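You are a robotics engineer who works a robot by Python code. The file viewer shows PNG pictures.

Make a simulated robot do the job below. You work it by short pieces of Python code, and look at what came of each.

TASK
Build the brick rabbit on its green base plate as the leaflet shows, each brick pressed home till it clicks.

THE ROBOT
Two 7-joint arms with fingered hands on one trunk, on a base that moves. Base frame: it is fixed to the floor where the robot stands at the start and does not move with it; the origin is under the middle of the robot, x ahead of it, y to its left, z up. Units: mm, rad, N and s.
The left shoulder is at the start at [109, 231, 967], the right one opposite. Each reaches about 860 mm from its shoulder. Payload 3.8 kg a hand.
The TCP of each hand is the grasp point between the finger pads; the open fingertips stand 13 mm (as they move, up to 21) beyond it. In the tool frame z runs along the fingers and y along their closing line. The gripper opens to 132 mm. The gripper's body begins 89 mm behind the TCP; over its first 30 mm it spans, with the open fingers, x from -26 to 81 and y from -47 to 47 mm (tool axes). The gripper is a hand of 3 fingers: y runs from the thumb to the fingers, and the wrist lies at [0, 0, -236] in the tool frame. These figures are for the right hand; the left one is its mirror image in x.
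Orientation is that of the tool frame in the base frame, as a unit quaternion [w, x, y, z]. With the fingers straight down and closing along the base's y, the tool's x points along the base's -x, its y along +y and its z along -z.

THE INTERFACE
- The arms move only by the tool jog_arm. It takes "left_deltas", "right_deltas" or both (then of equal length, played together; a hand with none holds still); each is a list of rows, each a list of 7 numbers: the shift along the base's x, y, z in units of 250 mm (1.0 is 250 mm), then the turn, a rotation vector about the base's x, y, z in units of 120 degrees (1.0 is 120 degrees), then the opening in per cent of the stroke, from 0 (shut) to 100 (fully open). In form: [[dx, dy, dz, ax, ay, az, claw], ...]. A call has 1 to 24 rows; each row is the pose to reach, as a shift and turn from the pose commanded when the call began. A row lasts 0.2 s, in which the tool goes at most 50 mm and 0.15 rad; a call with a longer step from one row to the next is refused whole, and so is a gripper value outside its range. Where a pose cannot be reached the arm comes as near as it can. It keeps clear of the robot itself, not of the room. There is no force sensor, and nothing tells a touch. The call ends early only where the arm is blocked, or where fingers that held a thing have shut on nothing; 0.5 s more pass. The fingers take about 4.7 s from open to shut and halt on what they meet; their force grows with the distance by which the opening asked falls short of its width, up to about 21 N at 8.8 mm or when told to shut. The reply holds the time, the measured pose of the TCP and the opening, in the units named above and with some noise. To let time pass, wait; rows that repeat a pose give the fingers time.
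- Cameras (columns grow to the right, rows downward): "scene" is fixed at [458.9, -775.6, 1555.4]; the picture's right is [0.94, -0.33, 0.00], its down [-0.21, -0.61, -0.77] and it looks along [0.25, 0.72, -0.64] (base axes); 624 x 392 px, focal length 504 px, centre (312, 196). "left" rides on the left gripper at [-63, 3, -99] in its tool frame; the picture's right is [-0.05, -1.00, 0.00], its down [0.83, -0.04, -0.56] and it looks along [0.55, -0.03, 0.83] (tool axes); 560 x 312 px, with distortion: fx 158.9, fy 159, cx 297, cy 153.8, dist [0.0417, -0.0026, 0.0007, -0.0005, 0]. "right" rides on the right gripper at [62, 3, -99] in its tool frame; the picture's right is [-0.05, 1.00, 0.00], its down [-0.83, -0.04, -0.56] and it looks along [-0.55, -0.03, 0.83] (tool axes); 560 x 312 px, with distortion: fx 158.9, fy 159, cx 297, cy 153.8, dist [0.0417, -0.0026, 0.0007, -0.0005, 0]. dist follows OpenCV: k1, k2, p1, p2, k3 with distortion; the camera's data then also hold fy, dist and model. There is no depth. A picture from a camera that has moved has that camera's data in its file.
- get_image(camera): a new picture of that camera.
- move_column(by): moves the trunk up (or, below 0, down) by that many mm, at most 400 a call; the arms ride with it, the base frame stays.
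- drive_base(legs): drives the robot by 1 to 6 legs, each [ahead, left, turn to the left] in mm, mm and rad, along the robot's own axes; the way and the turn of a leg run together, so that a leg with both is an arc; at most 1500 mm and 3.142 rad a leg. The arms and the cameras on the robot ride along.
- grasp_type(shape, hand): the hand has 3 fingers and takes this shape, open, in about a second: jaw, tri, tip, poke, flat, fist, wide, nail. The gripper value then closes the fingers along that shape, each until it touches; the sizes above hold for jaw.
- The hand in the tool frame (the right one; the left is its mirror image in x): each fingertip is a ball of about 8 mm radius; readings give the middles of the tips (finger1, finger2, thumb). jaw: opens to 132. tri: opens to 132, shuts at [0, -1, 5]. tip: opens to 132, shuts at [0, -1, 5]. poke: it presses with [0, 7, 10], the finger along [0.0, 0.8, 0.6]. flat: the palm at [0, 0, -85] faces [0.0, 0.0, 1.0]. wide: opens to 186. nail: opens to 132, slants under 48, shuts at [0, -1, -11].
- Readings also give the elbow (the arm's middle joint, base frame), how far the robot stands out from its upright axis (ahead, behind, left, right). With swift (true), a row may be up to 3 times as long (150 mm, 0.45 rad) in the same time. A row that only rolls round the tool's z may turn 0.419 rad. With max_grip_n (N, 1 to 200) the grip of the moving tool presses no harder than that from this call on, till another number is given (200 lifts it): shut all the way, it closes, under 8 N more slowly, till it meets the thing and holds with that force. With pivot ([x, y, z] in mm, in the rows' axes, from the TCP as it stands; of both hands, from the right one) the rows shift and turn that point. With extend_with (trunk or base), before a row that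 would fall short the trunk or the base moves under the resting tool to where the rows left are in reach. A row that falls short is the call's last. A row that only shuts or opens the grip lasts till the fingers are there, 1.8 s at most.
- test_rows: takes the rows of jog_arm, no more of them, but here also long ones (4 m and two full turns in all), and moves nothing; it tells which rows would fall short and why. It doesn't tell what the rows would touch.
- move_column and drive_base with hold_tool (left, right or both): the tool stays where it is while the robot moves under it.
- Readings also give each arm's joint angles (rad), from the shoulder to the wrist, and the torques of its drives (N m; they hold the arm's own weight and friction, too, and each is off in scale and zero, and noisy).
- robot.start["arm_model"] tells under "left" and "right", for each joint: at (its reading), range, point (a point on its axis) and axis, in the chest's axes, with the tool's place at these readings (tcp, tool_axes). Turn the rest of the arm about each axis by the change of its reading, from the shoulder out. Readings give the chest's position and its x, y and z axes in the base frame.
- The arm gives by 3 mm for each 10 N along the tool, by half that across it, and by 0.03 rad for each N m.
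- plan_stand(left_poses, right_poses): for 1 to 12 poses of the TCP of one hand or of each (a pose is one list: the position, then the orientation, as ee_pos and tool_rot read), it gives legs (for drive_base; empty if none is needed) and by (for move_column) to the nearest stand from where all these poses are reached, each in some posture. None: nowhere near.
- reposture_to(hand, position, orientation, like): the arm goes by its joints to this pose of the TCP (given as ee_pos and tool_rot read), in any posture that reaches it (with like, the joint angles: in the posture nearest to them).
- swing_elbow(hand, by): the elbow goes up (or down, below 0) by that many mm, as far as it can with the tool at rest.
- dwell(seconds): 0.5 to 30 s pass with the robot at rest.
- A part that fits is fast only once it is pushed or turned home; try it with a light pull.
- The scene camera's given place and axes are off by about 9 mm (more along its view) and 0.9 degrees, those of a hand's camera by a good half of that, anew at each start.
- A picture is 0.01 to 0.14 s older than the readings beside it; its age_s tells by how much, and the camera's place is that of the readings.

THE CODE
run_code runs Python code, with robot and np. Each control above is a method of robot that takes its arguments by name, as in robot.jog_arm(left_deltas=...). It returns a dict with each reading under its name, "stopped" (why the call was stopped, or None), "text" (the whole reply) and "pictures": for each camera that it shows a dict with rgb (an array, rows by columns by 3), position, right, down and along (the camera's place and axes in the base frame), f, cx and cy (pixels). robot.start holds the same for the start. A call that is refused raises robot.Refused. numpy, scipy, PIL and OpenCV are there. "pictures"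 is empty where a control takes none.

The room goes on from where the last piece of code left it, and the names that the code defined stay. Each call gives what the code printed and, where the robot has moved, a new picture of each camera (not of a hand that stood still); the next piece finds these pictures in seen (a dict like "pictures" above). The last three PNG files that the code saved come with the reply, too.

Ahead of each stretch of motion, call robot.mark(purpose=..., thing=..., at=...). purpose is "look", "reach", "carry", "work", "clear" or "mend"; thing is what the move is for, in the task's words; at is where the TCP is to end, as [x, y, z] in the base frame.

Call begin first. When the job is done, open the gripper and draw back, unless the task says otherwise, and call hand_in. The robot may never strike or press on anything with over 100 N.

Request:
begin()

```text
The code runs in /workdir/runs/start0.
clock: 0.0
left_ee_pos: [472.0, 123.5, 1043.7]
left_tool_rot: [0.0, 0.0, 1.0, 0.0]
left_gripper_width: 132.0
left_shape: jaw
left_fingertips: [[-12.4, 74.3, 5.0], [12.0, 73.7, 5.4], [0.3, -74.6, 3.8]]
left_joint angles: [2.707, 1.068, -1.265, 1.511, -1.019, 2.011, -0.377]
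left_joint torques: [13.17, 0.82, 4.55, -2.57, -0.08, 0.09, -0.08]
left_elbow: [353.4, 359.1, 1137.0]
right_ee_pos: [336.0, -158.6, 1074.8]
right_tool_rot: [0.0, -0.001, 1.0, 0.0]
right_gripper_width: 132.0
right_shape: jaw
right_fingertips: [[12.6, 74.2, 5.2], [-12.2, 74.4, 4.9], [-0.4, -75.0, 4.5]]
right_joint angles: [2.913, 1.286, -1.241, 1.864, 2.452, -2.011, -0.108]
right_joint torques: [8.16, -2.9, 3.55, -3.5, 0.01, 0.01, 0.0]
right_elbow: [287.2, -415.5, 1163.9]
trunk travel left (down, up): [-247.0, 234.0]
robot x, y, heading: [1.8, -1.8, 0.002]
stands out: [560.0, 298.0, 428.0, 484.0]
chest position: [65.6, 0.3, 953.0]
chest axes: [[0.8143, 0.0, -0.5804], [0.0, 1.0, 0.0], [0.5804, 0.0, 0.8143]]
at 0 s; pictures: scene, right, left
```

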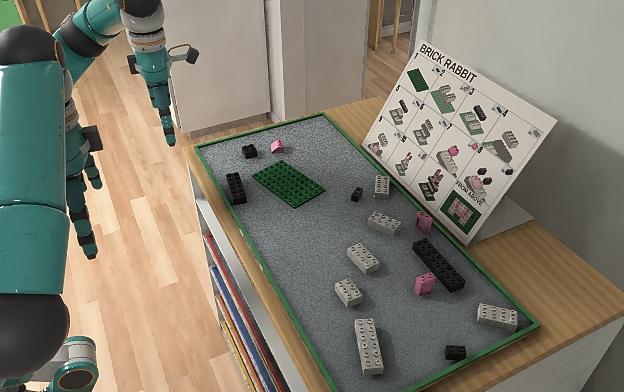

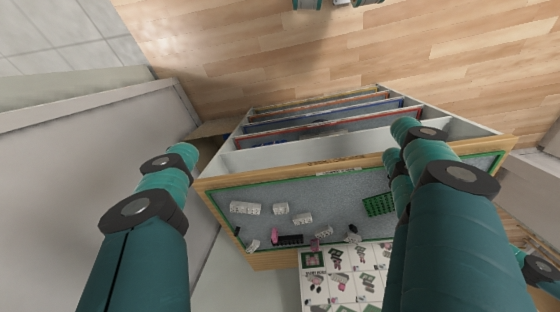

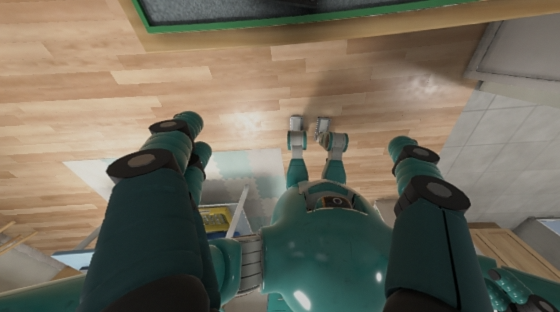

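```python
from PIL import Image
import cv2
print(robot.start.keys())
print(robot.start['arm_model'])
for k,p in robot.start['pictures'].items():
    print(k,{a:b for a,b in p.items() if a!='rgb'})
def save(im,name,box=None,s=1):
    I=Image.fromarray(np.clip(im,0,255).astype(np.uint8))
    if box: I=I.crop(box)
    if s!=1: I=I.resize((int(I.width*s),int(I.height*s)),Image.LANCZOS)
    I.save(name)
r=robot.get_image(camera='scene')
print(r.keys()); print(r['text'])
ims=[robot.get_image(camera='scene')['pictures']['scene']['rgb'].astype(float) for i in range(12)]
S0=np.mean(ims,0)
print(np.std(ims,0).mean())
save(S0,'leaf.png',(350,30,570,255),5)
save(S0,'mat.png',(180,100,560,392),3.5)
```

```text
dict_keys(['stopped', 'text', 'clock', 'left_ee_pos', 'left_tool_rot', 'left_gripper_width', 'left_shape', 'left_fingertips', 'left_joint angles', 'left_joint torques', 'left_elbow', 'right_ee_pos', 'right_tool_rot', 'right_gripper_width', 'right_shape', 'right_fingertips', 'right_joint angles', 'right_joint torques', 'right_elbow', 'trunk travel left (down, up)', 'robot x, y, heading', 'stands out', 'chest position', 'chest axes', 'pictures', 'arm_model'])
{'left': {'at': [2.70648, 1.06832, -1.26589, 1.51198, -1.01857, 2.00992, -0.37751], 'range': [[-1.15192, 2.96706], [-0.40143, 2.56563], [-2.56563, 2.56563], [0.03491, 2.51327], [-2.86234, 2.86234], [-2.00713, 2.00713], [-3.00197, 3.00197]], 'point': [[20.0, 173.9, 0.0], [28.6, 231.4, 37.2], [57.9, 277.0, 117.3], [126.5, 357.6, 318.8], [137.8, 292.9, 393.8], [142.9, 122.6, 503.2], [174.8, 122.6, 458.4]], 'axis': [[0.0, -0.9553, -0.2955], [-0.9068, -0.1245, 0.4026], [-0.3031, -0.4711, -0.8284], [0.9529, -0.1433, -0.2672], [-0.025, 0.8412, -0.5402], [0.7571, 0.3688, 0.5392], [-0.5802, 0.0004, 0.8144]], 'slides': [False, False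, False, False, False, False, False], 'tcp': [280.0, 122.6, 310.7], 'tool_axes': [[-0.8144, -0.0001, -0.5802], [0.0001, 1.0, -0.0003], [0.5802, -0.0004, -0.8144]]}, 'right': {'at': [2.91261, 1.28666, -1.24075, 1.86349, 2.45236, -2.0101, -0.10856], 'range': [[-1.15192, 2.96706], [-0.40143, 2.56563], [-2.56563, 2.56563], [0.03491, 2.51327], [-2.86234, 2.86234], [-2.00713, 2.00713], [-3.00197, 3.00197]], 'point': [[20.0, -173.9, 0.0], [24.6, -231.0, 38.5], [36.7, -292.7, 111.9], [60.9, -414.7, 302.6], [47.4, -340.7, 368.1], [13.7, -158.7, 449.8], [45.6, -158.6, 405.0]], 'axis': [[0.0, -0.9553, 0.2955], [0.9739, -0.0671, -0.2168], [0.1251, -0.6382, 0.7596], [-0.9827, -0.1851, 0.0064], [-0.1668, 0.8996, 0.4036], [0.8095, -0.1087, 0.5769], [0.5804, 0.0003, -0.8144]], 'slides': [False, False, False, False, False, False, False], 'tcp': [150.8, -158.6, 257.3], 'tool_axes': [[-0.8144, 0.0003, -0.5804], [0.0001, 1.0, 0.0004], [0.5804, 0.0003, -0.8144]]}}
scene {'position': array([ 458.9, -775.6, 1555.4]), 'right': array([ 0.9438, -0.3304,  0.    ]), 'down': array([-0.2128, -0.6078, -0.765 ]), 'along': array([ 0.2528,  0.7221, -0.644 ]), 'f': 504.0, 'cx': 312.0, 'cy': 196.0, 'age_s': 0.047}
right {'position': array([ 273.7, -155.3, 1172.8]), 'right': array([ 5.320e-02,  9.986e-01, -6.000e-04]), 'down': array([ 0.8299, -0.0439,  0.5562]), 'along': array([ 0.5553, -0.0301, -0.831 ]), 'f': 158.9, 'cx': 297.0, 'cy': 153.8, 'fy': 159.0, 'dist': array([ 0.0417, -0.0026,  0.0007, -0.0005,  0.    ]), 'model': 'radial', 'age_s': 0.033}
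left {'position': array([ 534.7,  126.4, 1142.3]), 'right': array([ 0.0523, -0.9986,  0.0022]), 'down': array([-0.8306, -0.0423,  0.5552]), 'along': array([-0.5544, -0.0309, -0.8317]), 'f': 158.9, 'cx': 297.0, 'cy': 153.8, 'fy': 159.0, 'dist': array([ 0.0417, -0.0026,  0.0007, -0.0005,  0.    ]), 'model': 'radial', 'age_s': 0.036}
dict_keys(['stopped', 'text', 'taken', 'pictures'])
taken
0.7156001465654316
at 0 s; pictures: leaf.png, mat.png
```

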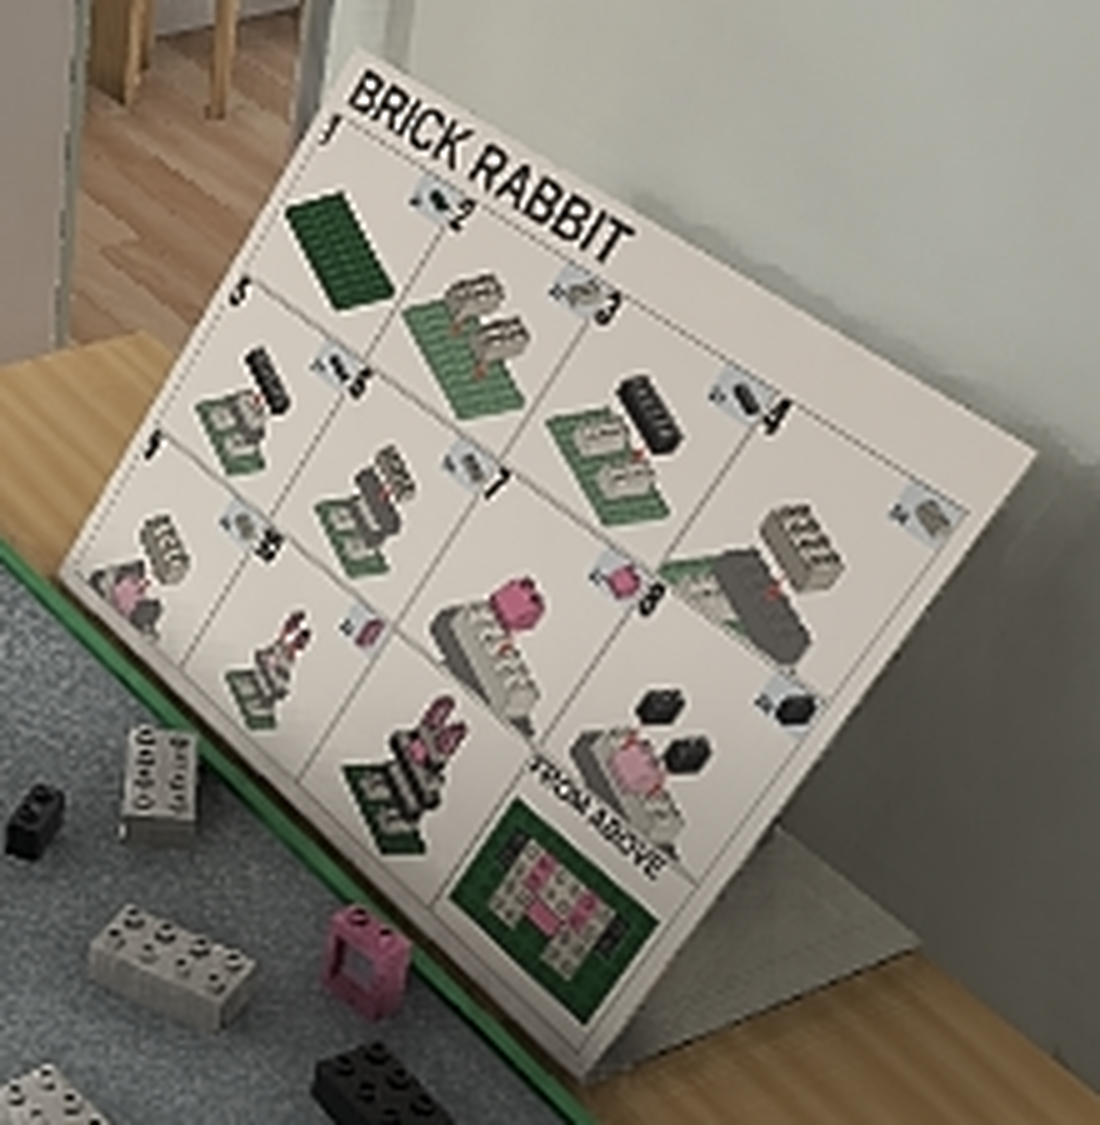

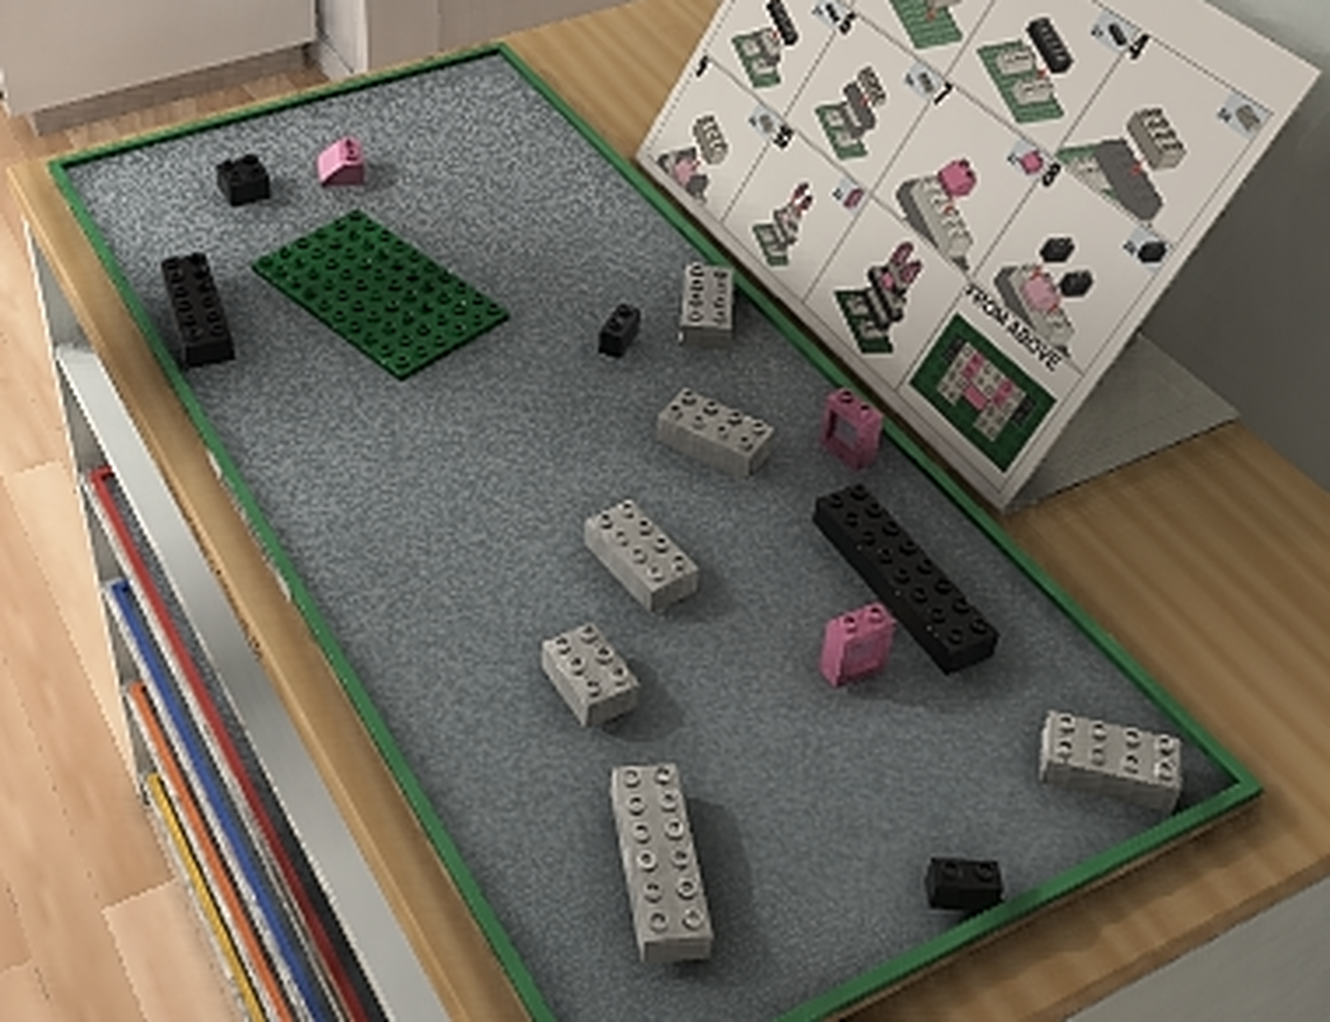

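```python
def grab(cam,n=8):
    ps=[robot.get_image(camera=cam)['pictures'][cam] for i in range(n)]
    p=dict(ps[-1]); p['rgb']=np.mean([q['rgb'].astype(float) for q in ps],0)
    for k in ['position','right','down','along']:
        p[k]=np.mean([q[k] for q in ps],0)
    return p
def camR(p):
    R=np.array([p['right'],p['down'],p['along']]).T
    u,s,vt=np.linalg.svd(R); return u@vt
def Kof(p): return np.array([[p['f'],0,p['cx']],[0,p.get('fy',p['f']),p['cy']],[0,0,1.]])
def ray(p,uv):
    uv=np.array(uv,float).reshape(-1,1,2)
    n=cv2.undistortPointsIter(uv,Kof(p),np.array(p.get('dist',np.zeros(5)),float),None,None,(3,50,1e-9)).reshape(-1,2)
    d=np.c_[n,np.ones(len(n))]@camR(p).T
    return d/np.linalg.norm(d,axis=1)[:,None]
def proj(p,X):
    X=np.array(X,float).reshape(-1,3)
    c=(X-p['position'])@camR(p)
    x=c[:,0]/c[:,2]; y=c[:,1]/c[:,2]
    k1,k2,p1,p2,k3=p.get('dist',np.zeros(5))
    r2=x*x+y*y; g=1+k1*r2+k2*r2*r2+k3*r2**3
    xd=x*g+2*p1*x*y+p2*(r2+2*x*x); yd=y*g+p1*(r2+2*y*y)+2*p2*x*y
    return np.c_[p['f']*xd+p['cx'],p.get('fy',p['f'])*yd+p['cy']]
def onz(p,uv,z):
    d=ray(p,uv); t=(z-p['position'][2])/d[:,2]
    return p['position']+d*t[:,None]
def tri(obs):
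    A=np.zeros((3,3));b=np.zeros(3)
    for p,uv in obs:
        d=ray(p,uv)[0]; M=np.eye(3)-np.outer(d,d); A+=M; b+=M@p['position']
    X=np.linalg.solve(A,b)
    return X,[np.round(proj(p,X)[0]-uv,1) for p,uv in obs]
np.set_printoptions(suppress=True,precision=3,linewidth=150)
SC=grab('scene',16); R0=grab('right'); L0=grab('left')
src=np.float32([[350+358/5,30+48/5],[350+1037/5,30+453/5],[350+583/5,30+1080/5],[350+58/5,30+578/5]])-0.5
W,H=1400,1100
M=cv2.getPerspectiveTransform(src,np.float32([[0,0],[W,0],[W,H],[0,H]]))
save(cv2.warpPerspective(SC['rgb'].astype(np.float32),M,(W,H),flags=cv2.INTER_LANCZOS4)*1.2,'leaf.png')
save(R0['rgb'],'r.png',(180,130,520,312),4)
```

```text
at 0 s; pictures: leaf.png, r.png
```

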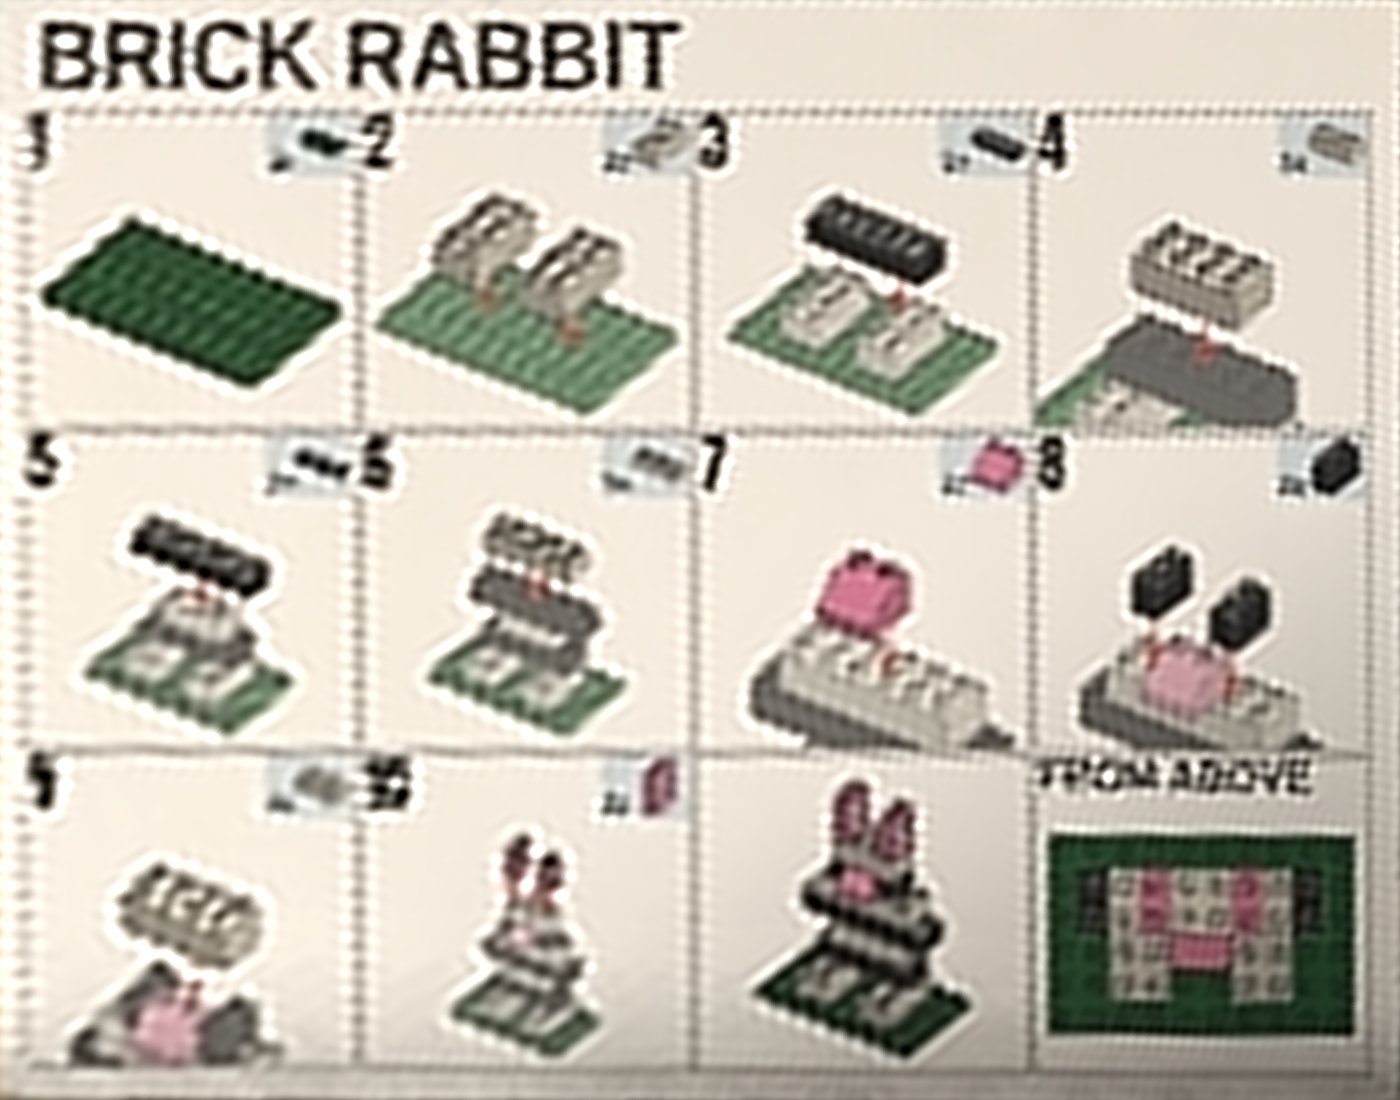

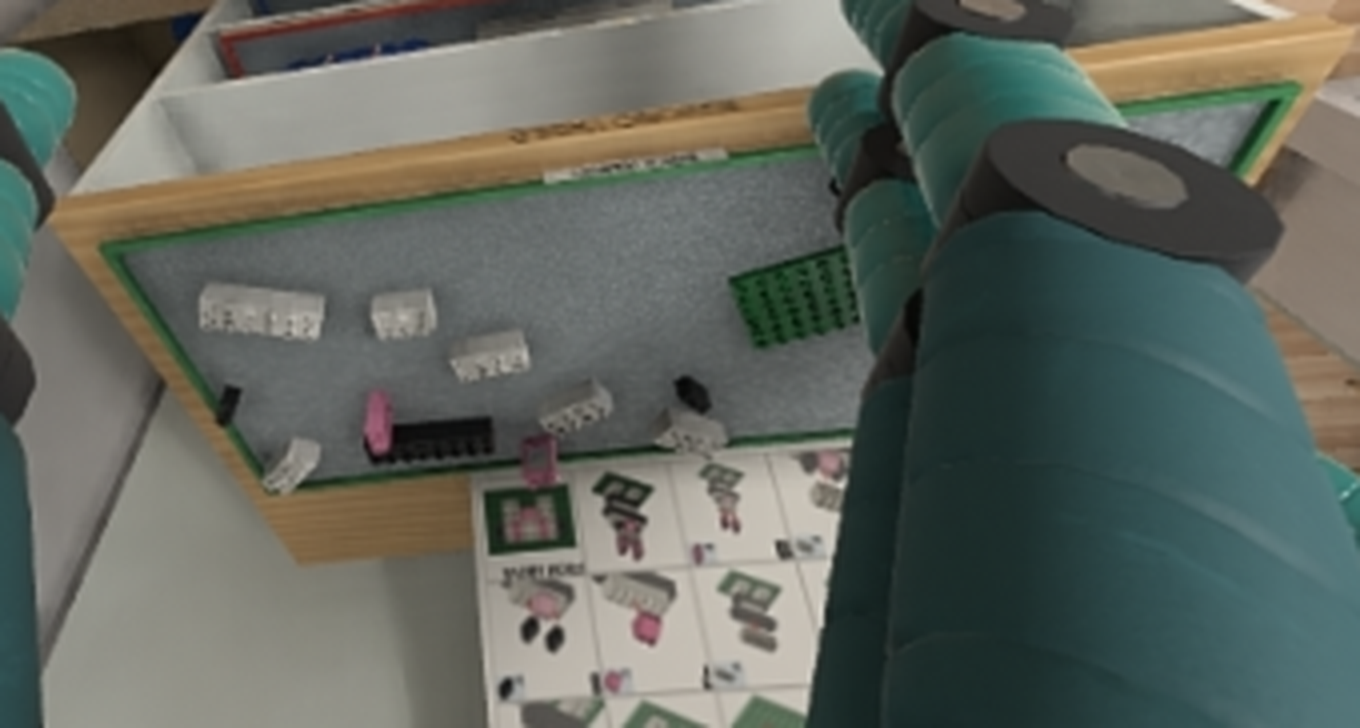

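```python
s=lambda x,y:np.array([180+x/3.5-.5,100+y/3.5-.5])
r_=lambda x,y:np.array([180+x/4-.5,130+y/4-.5])
for n,a,b in [('plate nr',s(402,378),r_(730,278)),('plate fr',s(509,317),r_(757,349)),('tray nl',s(48,163),r_(1300,82)),('tray fr',s(1262,789),r_(265,493)),('leaf br',s(1003,510),r_(472,476))]:
    print(n,tri([(SC,a),(R0,b)]))
for z in [760,780,800]:
    P=onz(SC,[s(402,378),s(509,317),s(355,211),s(252,268)],z); print(z,P,np.linalg.norm(P-np.roll(P,1,0),axis=1))
```

```text
plate nr (array([701.314,  34.722, 814.009]), [array([ 0.2, -1.1]), array([-0.6, -0.6])])
plate fr (array([786.298,  67.99 , 818.905]), [array([ 0.2, -2.3]), array([-1.2, -1.3])])
tray nl (array([526.305, 349.983, 815.294]), [array([-0.2, -1.1]), array([-1.7, -0.6])])
tray fr (array([ 999.86 , -414.711,  830.191]), [array([ 0.1, -0.4]), array([-0.1, -0.2])])
leaf br (array([ 996.726, -194.478,  818.524]), [array([ 0.3, -2.2]), array([-0.6, -1. ])])
760 [[717.307  89.933 760.   ]
 [809.004 127.215 760.   ]
 [742.327 285.954 760.   ]
 [650.577 242.747 760.   ]] [166.749  98.986 172.174 101.415]
780 [[710.81   68.169 780.   ]
 [800.201 104.514 780.   ]
 [735.2   259.262 780.   ]
 [645.757 217.141 780.   ]] [162.556  96.497 167.845  98.865]
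800 [[704.312  46.406 800.   ]
 [791.397  81.813 800.   ]
 [728.074 232.57  800.   ]
 [640.938 191.536 800.   ]] [158.363  94.008 163.516  96.314]
at 0 s; pictures: none, as the robot has not moved
```

```python
def ortho(p,z,x0,x1,y0,y1,s,name=None,grid=50,gain=1.0,gam=1.0):
    # picture up = +x, left = +y
    xs=x1-(np.arange(int((x1-x0)*s))+.5)/s; ys=y1-(np.arange(int((y1-y0)*s))+.5)/s
    X,Y=np.meshgrid(xs,ys,indexing='ij')
    uv=proj(p,np.c_[X.ravel(),Y.ravel(),np.full(X.size,z)]).reshape(X.shape+(2,)).astype(np.float32)
    im=cv2.remap(p['rgb'].astype(np.float32),uv[...,0],uv[...,1],cv2.INTER_CUBIC)
    im=np.clip(255*(np.clip(im,0,255)/255)**gam*gain,0,255).astype(np.uint8)
    if grid:
        for x in np.arange(np.ceil(x0/grid)*grid,x1,grid):
            v=int((x1-x)*s); cv2.line(im,(0,v),(12,v),(255,255,0),1); cv2.putText(im,str(int(x)),(14,v+4),0,.4,(255,255,0),1)
            for y in np.arange(np.ceil(y0/grid)*grid,y1,grid):
                cv2.circle(im,(int((y1-y)*s),v),1,(255,255,0),-1)
        for y in np.arange(np.ceil(y0/grid)*grid,y1,grid):
            u=int((y1-y)*s); cv2.line(im,(u,0),(u,12),(255,255,0),1); cv2.putText(im,str(int(y)),(u-12,24),0,.4,(255,255,0),1)
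    if name: save(im,name)
    return im
ortho(SC,822,450,1200,-600,480,1.3,'top.png',gam=.7)
save(SC['rgb']*1.3,'hands.png',(40,0,220,280),4)
```

```text
at 0 s; pictures: top.png, hands.png
```

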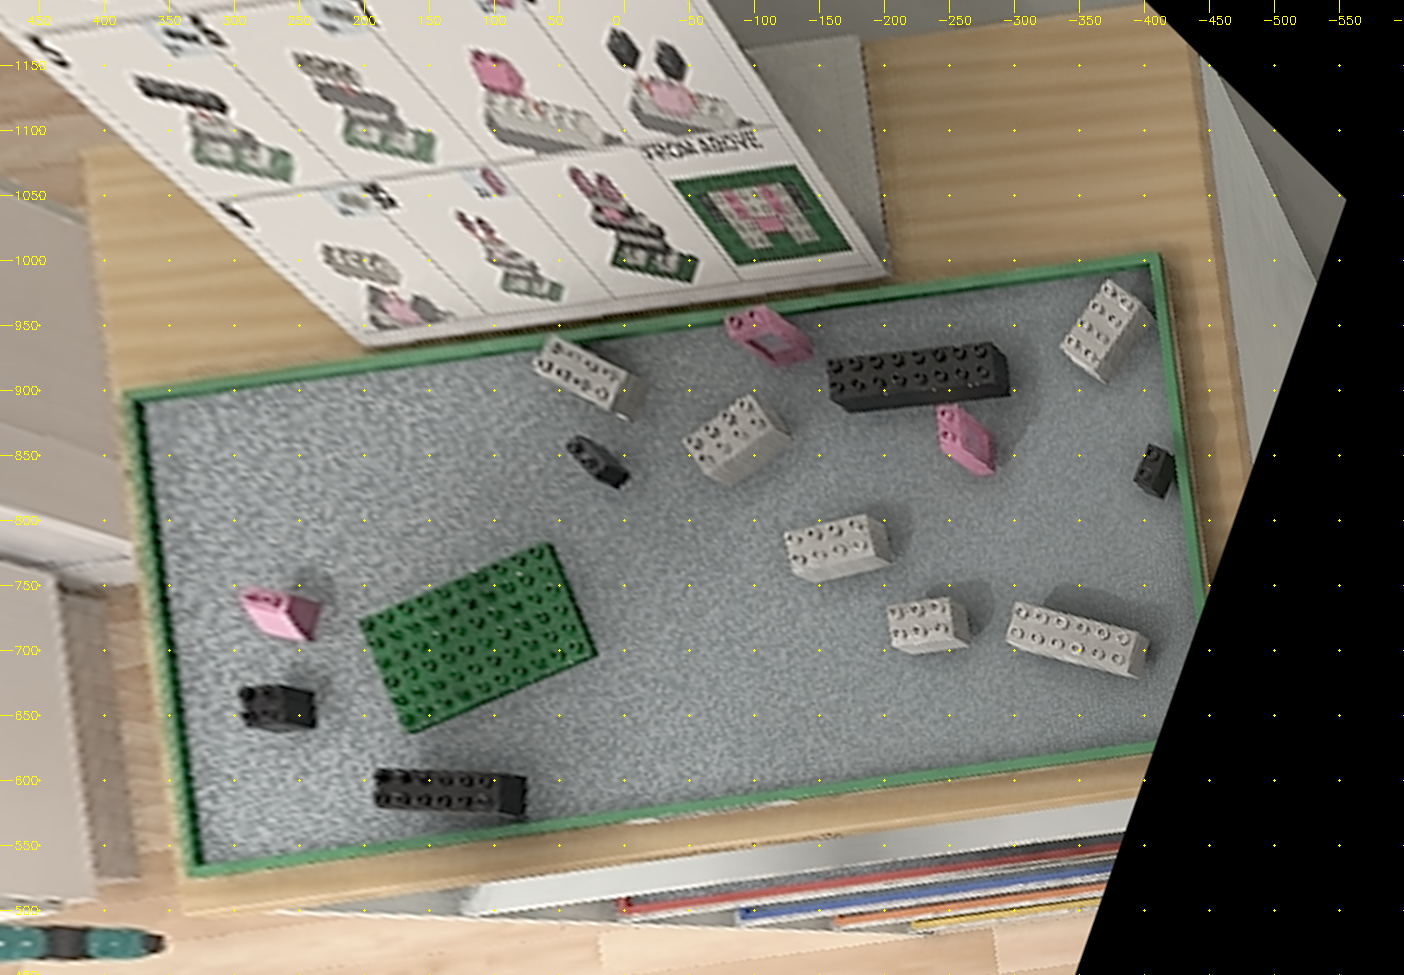

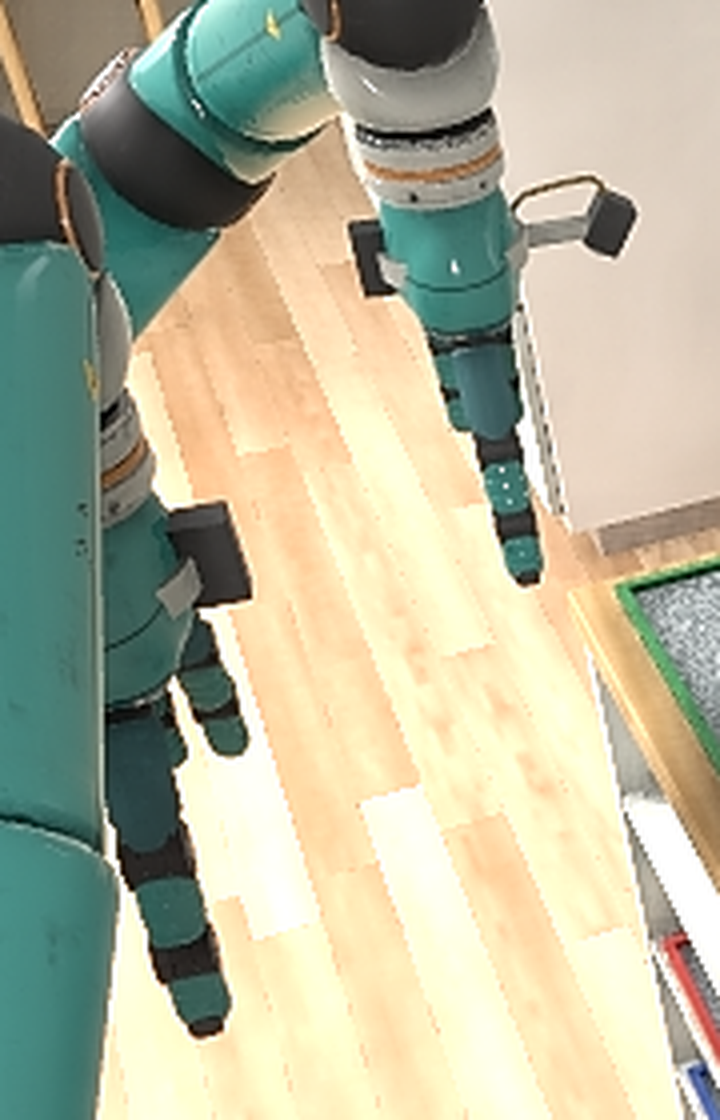

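```python
from scipy.spatial.transform import Rotation as Rot
from scipy.optimize import least_squares
Rdown=np.diag([-1.,1,-1])
def Rz(d): return Rot.from_euler('z',d,degrees=True).as_matrix()
def Rt(yaw): return Rz(yaw)@Rdown
def q2R(q): return Rot.from_quat([q[1],q[2],q[3],q[0]]).as_matrix()
def R2q(R):
    q=Rot.from_matrix(R).as_quat(); return [float(q[3]),float(q[0]),float(q[1]),float(q[2])]
def pose(x,y,z,yaw): return [x,y,z]+R2q(Rt(yaw))
RP=[pose(782,-157,820,-76),pose(864,-80,820,-54),pose(946,-368,820,-31),pose(709,-345,820,75),pose(915,-222,820,-84),pose(840,-405,820,65),pose(935,-118,835,0),pose(716,125,825,23),pose(716,125,1020,23),pose(716,125,1020,-67),pose(911,32,820,62)]
LP=[pose(592,145,820,-90),pose(729,262,820,0),pose(716,125,1000,23),pose(716,125,840,-67),pose(911,32,820,62)]
print(robot.plan_stand(left_poses=LP,right_poses=RP)['text'])
print(robot.plan_stand(right_poses=RP[2:]+LP[:2])['text'])
print(robot.plan_stand(right_poses=RP)['text'])
# leaflet plane
c=src
b0=onz(SC,c[3],815)[0]; b1=onz(SC,c[2],815)[0]; e=(b1-b0)/np.linalg.norm(b1-b0)
for uv,b in [(c[0],b0),(c[1],b1)]:
    d=ray(SC,uv)[0]; t=((b-SC['position'])@e)/(d@e); print(b,SC['position']+t*d)
```

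```text
legs: None
by: None
legs: [[225.0, -150.0, 0.0], [0.0, 0.0, 1.047]]
by: 0.0
legs: [[225.0, 0.0, 0.0], [0.0, 0.0, 0.524]]
by: 0.0
[937.352 205.888 815.   ] [1083.521  226.682 1071.033]
[ 994.761 -197.652  815.   ] [1140.453 -176.925 1070.644]
at 0 s; pictures: scene
```

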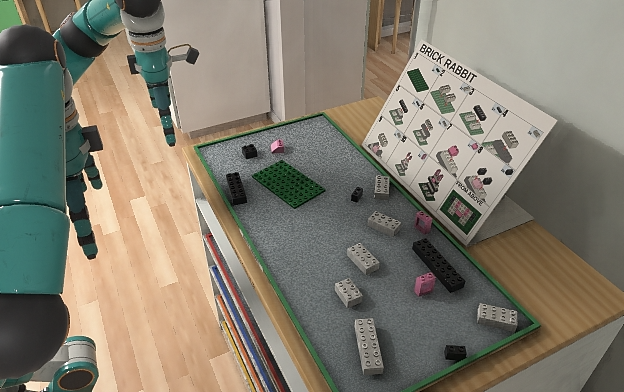

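```python
AM=robot.start['arm_model']
def fk(h,q,full=False):
    m=AM[h]; R=np.eye(3); t=np.zeros(3); pts=[];axs=[]
    for i in range(7):
        a=np.array(m['axis'][i]); a=a/np.linalg.norm(a); p=np.array(m['point'][i])
        pts.append(R@p+t); axs.append(R@a)
        Ri=cv2.Rodrigues(a*(q[i]-m['at'][i]))[0]
        t=t+R@(p-Ri@p); R=R@Ri
    P=R@np.array(m['tcp'])+t; RR=R@np.array(m['tool_axes']).T
    if full: return P,RR,np.array(pts),np.array(axs)
    return P,RR
st=robot.start
C0=np.array(st['chest position']); CR0=np.array(st['chest axes']).T
P,RR=fk('right',st['right_joint angles']); print(C0+CR0@P,CR0@RR)
def ik(h,P,R,C,CR,q0=None,it=60):
    m=AM[h]; lo,hi=np.array(m['range']).T; q=np.array(m['at'] if q0 is None else q0,float)
    Pc=CR.T@(np.array(P)-C); Rc=CR.T@R
    for k in range(it):
        p,r,pts,ax=fk(h,q,True)
        e=np.r_[(Pc-p)/300,cv2.Rodrigues(Rc@r.T)[0].ravel()]
        J=np.r_[np.cross(ax,p-pts).T/300,ax.T]
        if np.linalg.norm(e)>.4: e*=.4/np.linalg.norm(e)
        Ji=J.T@np.linalg.inv(J@J.T+1e-3*np.eye(6))
        g=np.exp(-(q-lo)/.15)-np.exp(-(hi-q)/.15)
        q=np.clip(q+Ji@e+(np.eye(7)-Ji@J)@g*(.1 if k<it-10 else 0),lo,hi)
    return q,np.linalg.norm(e[:3])*300,np.linalg.norm(e[3:]),C+CR@pts[3]
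for b in [(250,-30,8),(280,0,20),(260,-60,35)]:
    C=np.array([b[0],b[1],0])+Rz(b[2])@C0; CR=Rz(b[2])@CR0
    print(b)
    for h,PP in [('right',RP+LP[:2]+[pose(716,125,850,113),pose(716,125,1000,113)]),('left',LP)]:
        for p in PP:
            q,e1,e2,el=ik(h,p[:3],q2R(p[3:]),C,CR); print(h,p[:3],q.round(2),round(e1,1),round(e2,2),el.round())
```

```text
[ 337.665 -158.386 1074.903] [[-1.     0.     0.   ]
 [ 0.     1.    -0.002]
 [-0.    -0.002 -1.   ]]
(250, -30, 8)
right [782, -157, 820] [ 2.46  1.35 -1.63  1.9   1.9  -1.5   0.94] 0.0 0.0 [ 643. -421. 1069.]
right [864, -80, 820] [ 2.43  1.01 -1.62  1.43  1.9  -1.52  0.42] 0.0 0.0 [ 691. -324. 1061.]
right [946, -368, 820] [ 2.28  1.33 -1.6   0.99  1.83 -1.62 -0.74] 0.0 0.0 [ 653. -424. 1034.]
right [709, -345, 820] [ 2.14  1.98 -1.33  2.16  1.89 -1.59 -2.06] 0.0 0.0 [ 486. -544. 1041.]
right [915, -222, 820] [ 2.39  1.23 -1.67  1.3   1.89 -1.55  0.59] 0.0 0.0 [ 668. -390. 1053.]
right [840, -405, 820] [ 2.16  1.73 -1.43  1.56  1.8  -1.63 -2.24] 0.0 0.0 [ 562. -512. 1032.]
right [935, -118, 835] [ 2.37  0.93 -1.55  1.05  1.85 -1.63 -0.81] 0.0 0.0 [ 701. -303. 1045.]
right [716, 125, 825] [ 2.49  0.55 -1.47  1.47  1.9  -1.53 -0.39] 0.0 0.0 [ 693. -173. 1064.]
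right [716, 125, 1020] [ 2.81  0.48 -1.42  1.02  2.12 -1.86 -0.6 ] 0.0 0.0 [ 636. -145. 1155.]
right [716, 125, 1020] [ 2.82  0.48 -1.43  1.02  2.14 -1.86  0.96] 0.0 0.0 [ 634. -145. 1157.]
right [911, 32, 820] [ 2.37  0.56 -1.46  0.8   1.79 -1.65 -1.75] 0.0 0.0 [ 705. -183. 1026.]
right [592, 145, 820] [ 2.64  0.46 -1.51  1.74  2.   -1.38  1.92] 0.0 0.0 [ 667. -141. 1102.]
right [729, 262, 820] [ 2.56 -0.04 -1.54  0.52  1.97 -1.62 -0.33] 0.0 0.0 [ 606.  -10. 1031.]
right [716, 125, 850] [ 2.46  0.54 -1.35  1.44  1.86 -1.64 -1.95] 0.0 0.0 [ 695. -172. 1057.]
right [716, 125, 1000] [ 2.76  0.5  -1.39  1.1   2.09 -1.84 -2.13] 0.0 0.0 [ 646. -151. 1144.]
left [592, 145, 820] [ 2.26  1.24 -1.19  2.37 -1.22  1.6  -1.62] 0.0 0.0 [ 549.  441. 1038.]
left [729, 262, 820] [ 2.3   1.39 -1.43  1.88 -1.3   1.59 -0.71] 0.0 0.0 [ 514.  469. 1043.]
left [716, 125, 1000] [ 2.74  1.03 -1.44  1.57 -1.    1.83 -0.11] 0.0 0.0 [ 556.  360. 1144.]
left [716, 125, 840] [ 2.36  1.07 -1.35  1.88 -1.26  1.62 -1.53] 0.0 0.0 [ 585.  393. 1052.]
left [911, 32, 820] [ 2.44  0.3  -1.6   0.45 -1.22  1.65  0.04] 0.0 0.0 [ 641.  157. 1024.]
(280, 0, 20)
right [782, -157, 820] [ 2.42  1.84 -1.58  2.21  1.89 -1.57  0.98] 0.0 0.0 [ 655. -428. 1047.]
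right [864, -80, 820] [ 2.41  1.5  -1.61  1.85  1.87 -1.54  0.56] 0.0 0.0 [ 726. -345. 1057.]
right [946, -368, 820] [ 2.28  1.85 -1.65  1.33  1.81 -1.61 -0.72] 0.0 0.0 [ 654. -431. 1036.]
right [709, -345, 820] [ 2.26  2.51 -1.48  2.29  1.88 -1.66 -2.24] 0.0 0.0 [ 454. -498. 1020.]
right [915, -222, 820] [ 2.37  1.74 -1.66  1.66  1.83 -1.58  0.66] 0.0 0.0 [ 680. -407. 1045.]
right [840, -405, 820] [ 2.23  2.21 -1.57  1.73  1.81 -1.63 -2.34] 0.0 0.0 [ 552. -483. 1032.]
right [935, -118, 835] [ 2.33  1.47 -1.54  1.54  1.84 -1.62 -0.64] 0.0 0.0 [ 734. -338. 1047.]
right [716, 125, 825] [ 2.46  0.93 -1.47  1.91  1.91 -1.5  -0.13] 0.0 0.0 [ 769. -169. 1072.]
right [716, 125, 1020] [ 2.77  0.89 -1.37  1.52  2.18 -1.85 -0.29] 0.0 0.0 [ 724. -157. 1157.]
right [716, 125, 1020] [ 2.78  0.89 -1.37  1.52  2.19 -1.85  1.28] 0.0 0.0 [ 723. -157. 1158.]
right [911, 32, 820] [ 2.3   1.12 -1.45  1.46  1.81 -1.62 -1.46] 0.0 0.0 [ 776. -234. 1036.]
right [592, 145, 820] [ 2.62  0.74 -1.5   2.1   1.98 -1.35  2.21] 0.0 0.0 [ 744. -107. 1111.]
right [729, 262, 820] [ 2.51  0.51 -1.54  1.34  1.94 -1.5   0.12] 0.0 0.0 [ 737.  -37. 1066.]
right [716, 125, 850] [ 2.4   0.92 -1.32  1.88  1.9  -1.63 -1.68] 0.0 0.0 [ 774. -167. 1059.]
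right [716, 125, 1000] [ 2.73  0.9  -1.35  1.58  2.15 -1.82 -1.83] 0.0 0.0 [ 732. -160. 1146.]
left [592, 145, 820] [ 2.35  0.89 -1.23  2.25 -1.24  1.58 -1.59] 0.0 0.0 [ 558.  442. 1045.]
left [729, 262, 820] [ 2.37  1.05 -1.43  1.79 -1.29  1.57 -0.66] 0.0 0.0 [ 524.  480. 1050.]
left [716, 125, 1000] [ 2.75  0.71 -1.36  1.42 -1.    1.81 -0.13] 0.0 0.0 [ 550.  359. 1151.]
left [716, 125, 840] [ 2.43  0.73 -1.34  1.74 -1.27  1.61 -1.53] 0.0 0.0 [ 584.  393. 1057.]
left [911, 32, 820] [ 2.51 -0.14 -1.56  0.28 -1.22  1.73 -0.18] 75.7 0.31 [561.  57. 973.]
(260, -60, 35)
right [782, -157, 820] [ 2.38  2.1  -1.54  2.28  1.88 -1.62  1.06] 0.0 0.0 [ 678. -436. 1031.]
right [864, -80, 820] [ 2.39  1.76 -1.62  1.92  1.85 -1.58  0.64] 0.0 0.0 [ 747. -355. 1047.]
right [946, -368, 820] [ 2.29  2.17 -1.66  1.45  1.77 -1.65 -0.65] 0.0 0.0 [ 660. -450. 1028.]
right [709, -345, 820] [ 2.43  2.57 -1.51  2.39  1.84 -1.85 -2.15] 55.0 0.25 [ 548. -502.  990.]
right [915, -222, 820] [ 2.34  2.03 -1.64  1.76  1.81 -1.63  0.73] 0.0 0.0 [ 694. -422. 1033.]
right [840, -405, 820] [ 2.19  2.51 -1.57  1.82  1.8  -1.65 -2.3 ] 0.0 0.0 [ 556. -494. 1026.]
right [935, -118, 835] [ 2.32  1.75 -1.56  1.63  1.83 -1.64 -0.57] 0.0 0.0 [ 751. -352. 1043.]
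right [716, 125, 825] [ 2.43  1.14 -1.5   1.94  1.9  -1.52 -0.06] 0.0 0.0 [ 791. -165. 1067.]
right [716, 125, 1020] [ 2.78  1.07 -1.45  1.55  2.17 -1.88 -0.2 ] 0.0 0.0 [ 747. -153. 1151.]
right [716, 125, 1020] [ 2.78  1.07 -1.45  1.55  2.17 -1.87  1.37] 0.0 0.0 [ 747. -153. 1151.]
right [911, 32, 820] [ 2.26  1.38 -1.46  1.54  1.81 -1.62 -1.38] 0.0 0.0 [ 795. -243. 1035.]
right [592, 145, 820] [ 2.6   0.92 -1.58  2.1   1.98 -1.36  2.27] 0.0 0.0 [ 761.  -97. 1108.]
right [729, 262, 820] [ 2.47  0.73 -1.58  1.37  1.92 -1.52  0.18] 0.0 0.0 [ 754.  -36. 1063.]
right [716, 125, 850] [ 2.37  1.13 -1.33  1.91  1.9  -1.64 -1.61] 0.0 0.0 [ 794. -162. 1056.]
right [716, 125, 1000] [ 2.73  1.09 -1.42  1.61  2.14 -1.85 -1.75] 0.0 0.0 [ 755. -155. 1140.]
left [592, 145, 820] [ 2.37  0.74 -1.28  1.99 -1.3   1.59 -1.97] 0.0 0.0 [ 450.  408. 1041.]
left [729, 262, 820] [ 2.4   0.69 -1.45  1.34 -1.31  1.59 -1.02] 0.0 0.0 [ 461.  394. 1043.]
left [716, 125, 1000] [ 2.78  0.43 -1.4   1.02 -1.04  1.83 -0.52] 0.0 0.0 [ 475.  277. 1145.]
left [716, 125, 840] [ 2.46  0.47 -1.36  1.39 -1.3   1.63 -1.89] 0.0 0.0 [ 499.  330. 1052.]
left [911, 32, 820] [ 2.56  0.45 -1.52  1.56 -1.08  1.41  0.44] 118.5 0.06 [ 461.  366. 1093.]
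at 0 s; pictures: none, as the robot has not moved
```

```python
ps=[robot.get_image(camera='right')['pictures']['right'] for i in range(8)]
print(np.array([np.r_[p['position'],p['along']*1000] for p in ps]))
th=np.radians(22); A=np.array([[np.sin(th),-(1-np.cos(th))],[1-np.cos(th),np.sin(th)]])/th
a,l=np.linalg.solve(A,[245,0]); print(a,l)
robot.mark(purpose='reach',thing='the bricks on the table',at=[616,-21,1075])
r=robot.drive_base(legs=[[float(a),float(l),float(th)]])
print(r['text']); last=r
```

```text
[[ 273.7 -155.3 1172.8  555.3  -30.1 -831. ]
 [ 273.7 -155.3 1172.8  555.3  -30.1 -831. ]
 [ 273.7 -155.3 1172.8  555.3  -30.1 -831. ]
 [ 273.7 -155.3 1172.8  555.3  -30.1 -831. ]
 [ 273.7 -155.3 1172.8  555.3  -30.1 -831. ]
 [ 273.7 -155.3 1172.8  555.3  -30.1 -831. ]
 [ 273.7 -155.3 1172.8  555.3  -30.1 -831. ]
 [ 273.7 -155.3 1172.8  555.3  -30.1 -831. ]]
241.982449507896 -47.036623341247164
clock: 2.2
left_ee_pos: [639.9, 286.5, 1043.1]
left_tool_rot: [0.0, -0.189, 0.982, -0.001]
left_gripper_width: 132.0
left_shape: jaw
left_fingertips: [[-12.4, 74.3, 5.0], [12.0, 73.7, 5.4], [0.3, -74.6, 3.8]]
left_joint angles: [2.707, 1.068, -1.265, 1.511, -1.019, 2.011, -0.377]
left_joint torques: [12.98, 0.7, 4.13, -2.49, -0.07, 0.12, -0.09]
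left_elbow: [439.4, 460.6, 1140.0]
right_ee_pos: [615.9, -24.9, 1074.6]
right_tool_rot: [0.0, -0.187, 0.982, 0.001]
right_gripper_width: 132.0
right_shape: jaw
right_fingertips: [[12.6, 74.2, 5.2], [-12.2, 74.4, 4.9], [-0.4, -75.0, 4.5]]
right_joint angles: [2.913, 1.286, -1.241, 1.864, 2.452, -2.011, -0.108]
right_joint torques: [8.16, -2.17, 3.37, -3.94, 0.04, -0.04, 0.02]
right_elbow: [668.7, -279.6, 1163.5]
trunk travel left (down, up): [-247.0, 234.0]
robot x, y, heading: [246.3, -3.0, 0.382]
stands out: [560.0, 298.0, 428.0, 484.0]
chest position: [304.9, 23.1, 951.5]
chest axes: [[0.7567, 0.3006, -0.5806], [-0.3691, 0.9294, 0.0], [0.5396, 0.2143, 0.8142]]
at 2 s; pictures: scene, right, left
```

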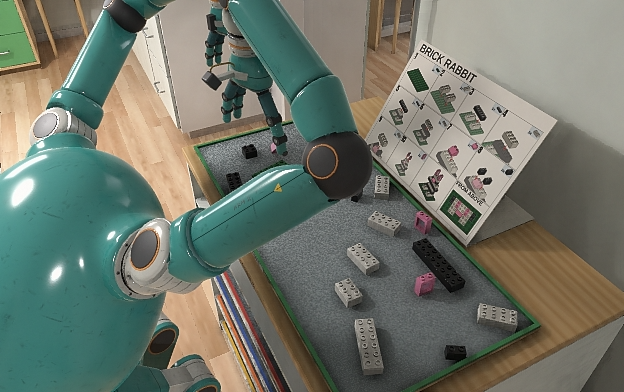

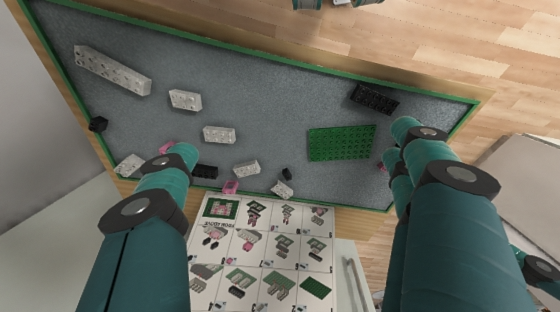

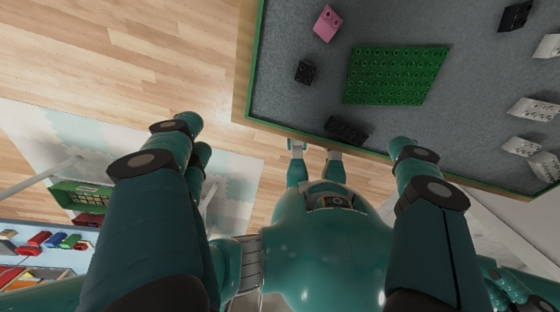

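```python
import time
R1=grab('right'); L1=grab('left')
save(R1['rgb'][::-1,::-1]*1.3,'r.png',(140,0,500,280),4)
save(L1['rgb']*1.5,'l.png',(240,0,560,200),4)
print({a:b for a,b in R1.items() if a!='rgb'})
for st_,p,h in [(robot.start,R0,'right'),(last,R1,'right'),(robot.start,L0,'left'),(last,L1,'left')]:
    R=q2R(st_[h+'_tool_rot']); print(R.T@(p['position']-st_[h+'_ee_pos']),(R.T@camR(p)).T.ravel()*1000)
```

```text
{'position': array([ 557.9,  -45.5, 1173.6]), 'right': array([-0.319,  0.948,  0.   ]), 'down': array([0.788, 0.265, 0.555]), 'along': array([ 0.526,  0.177, -0.832]), 'f': 158.9, 'cx': 297.0, 'cy': 153.8, 'fy': 159.0, 'dist': array([ 0.042, -0.003,  0.001, -0.001,  0.   ]), 'model': 'radial', 'age_s': 0.034}
[ 62.293   3.425 -98.   ] [ -55.21   998.475    0.601 -829.813  -45.549 -556.179 -555.303  -31.205  831.062]
[ 61.475   2.353 -99.019] [ -51.696  998.661    1.983 -830.964  -41.913 -554.746 -553.92   -30.325  832.018]
[-62.7   2.9 -98.6] [ -52.319 -998.628   -2.207  830.62   -42.29  -555.232  554.377  -30.883  831.693]
[-61.149   3.888 -98.231] [ -50.455 -998.723    2.427  830.48   -43.304 -555.363  554.759  -26.005  831.605]
at 2 s; pictures: r.png, l.png
```

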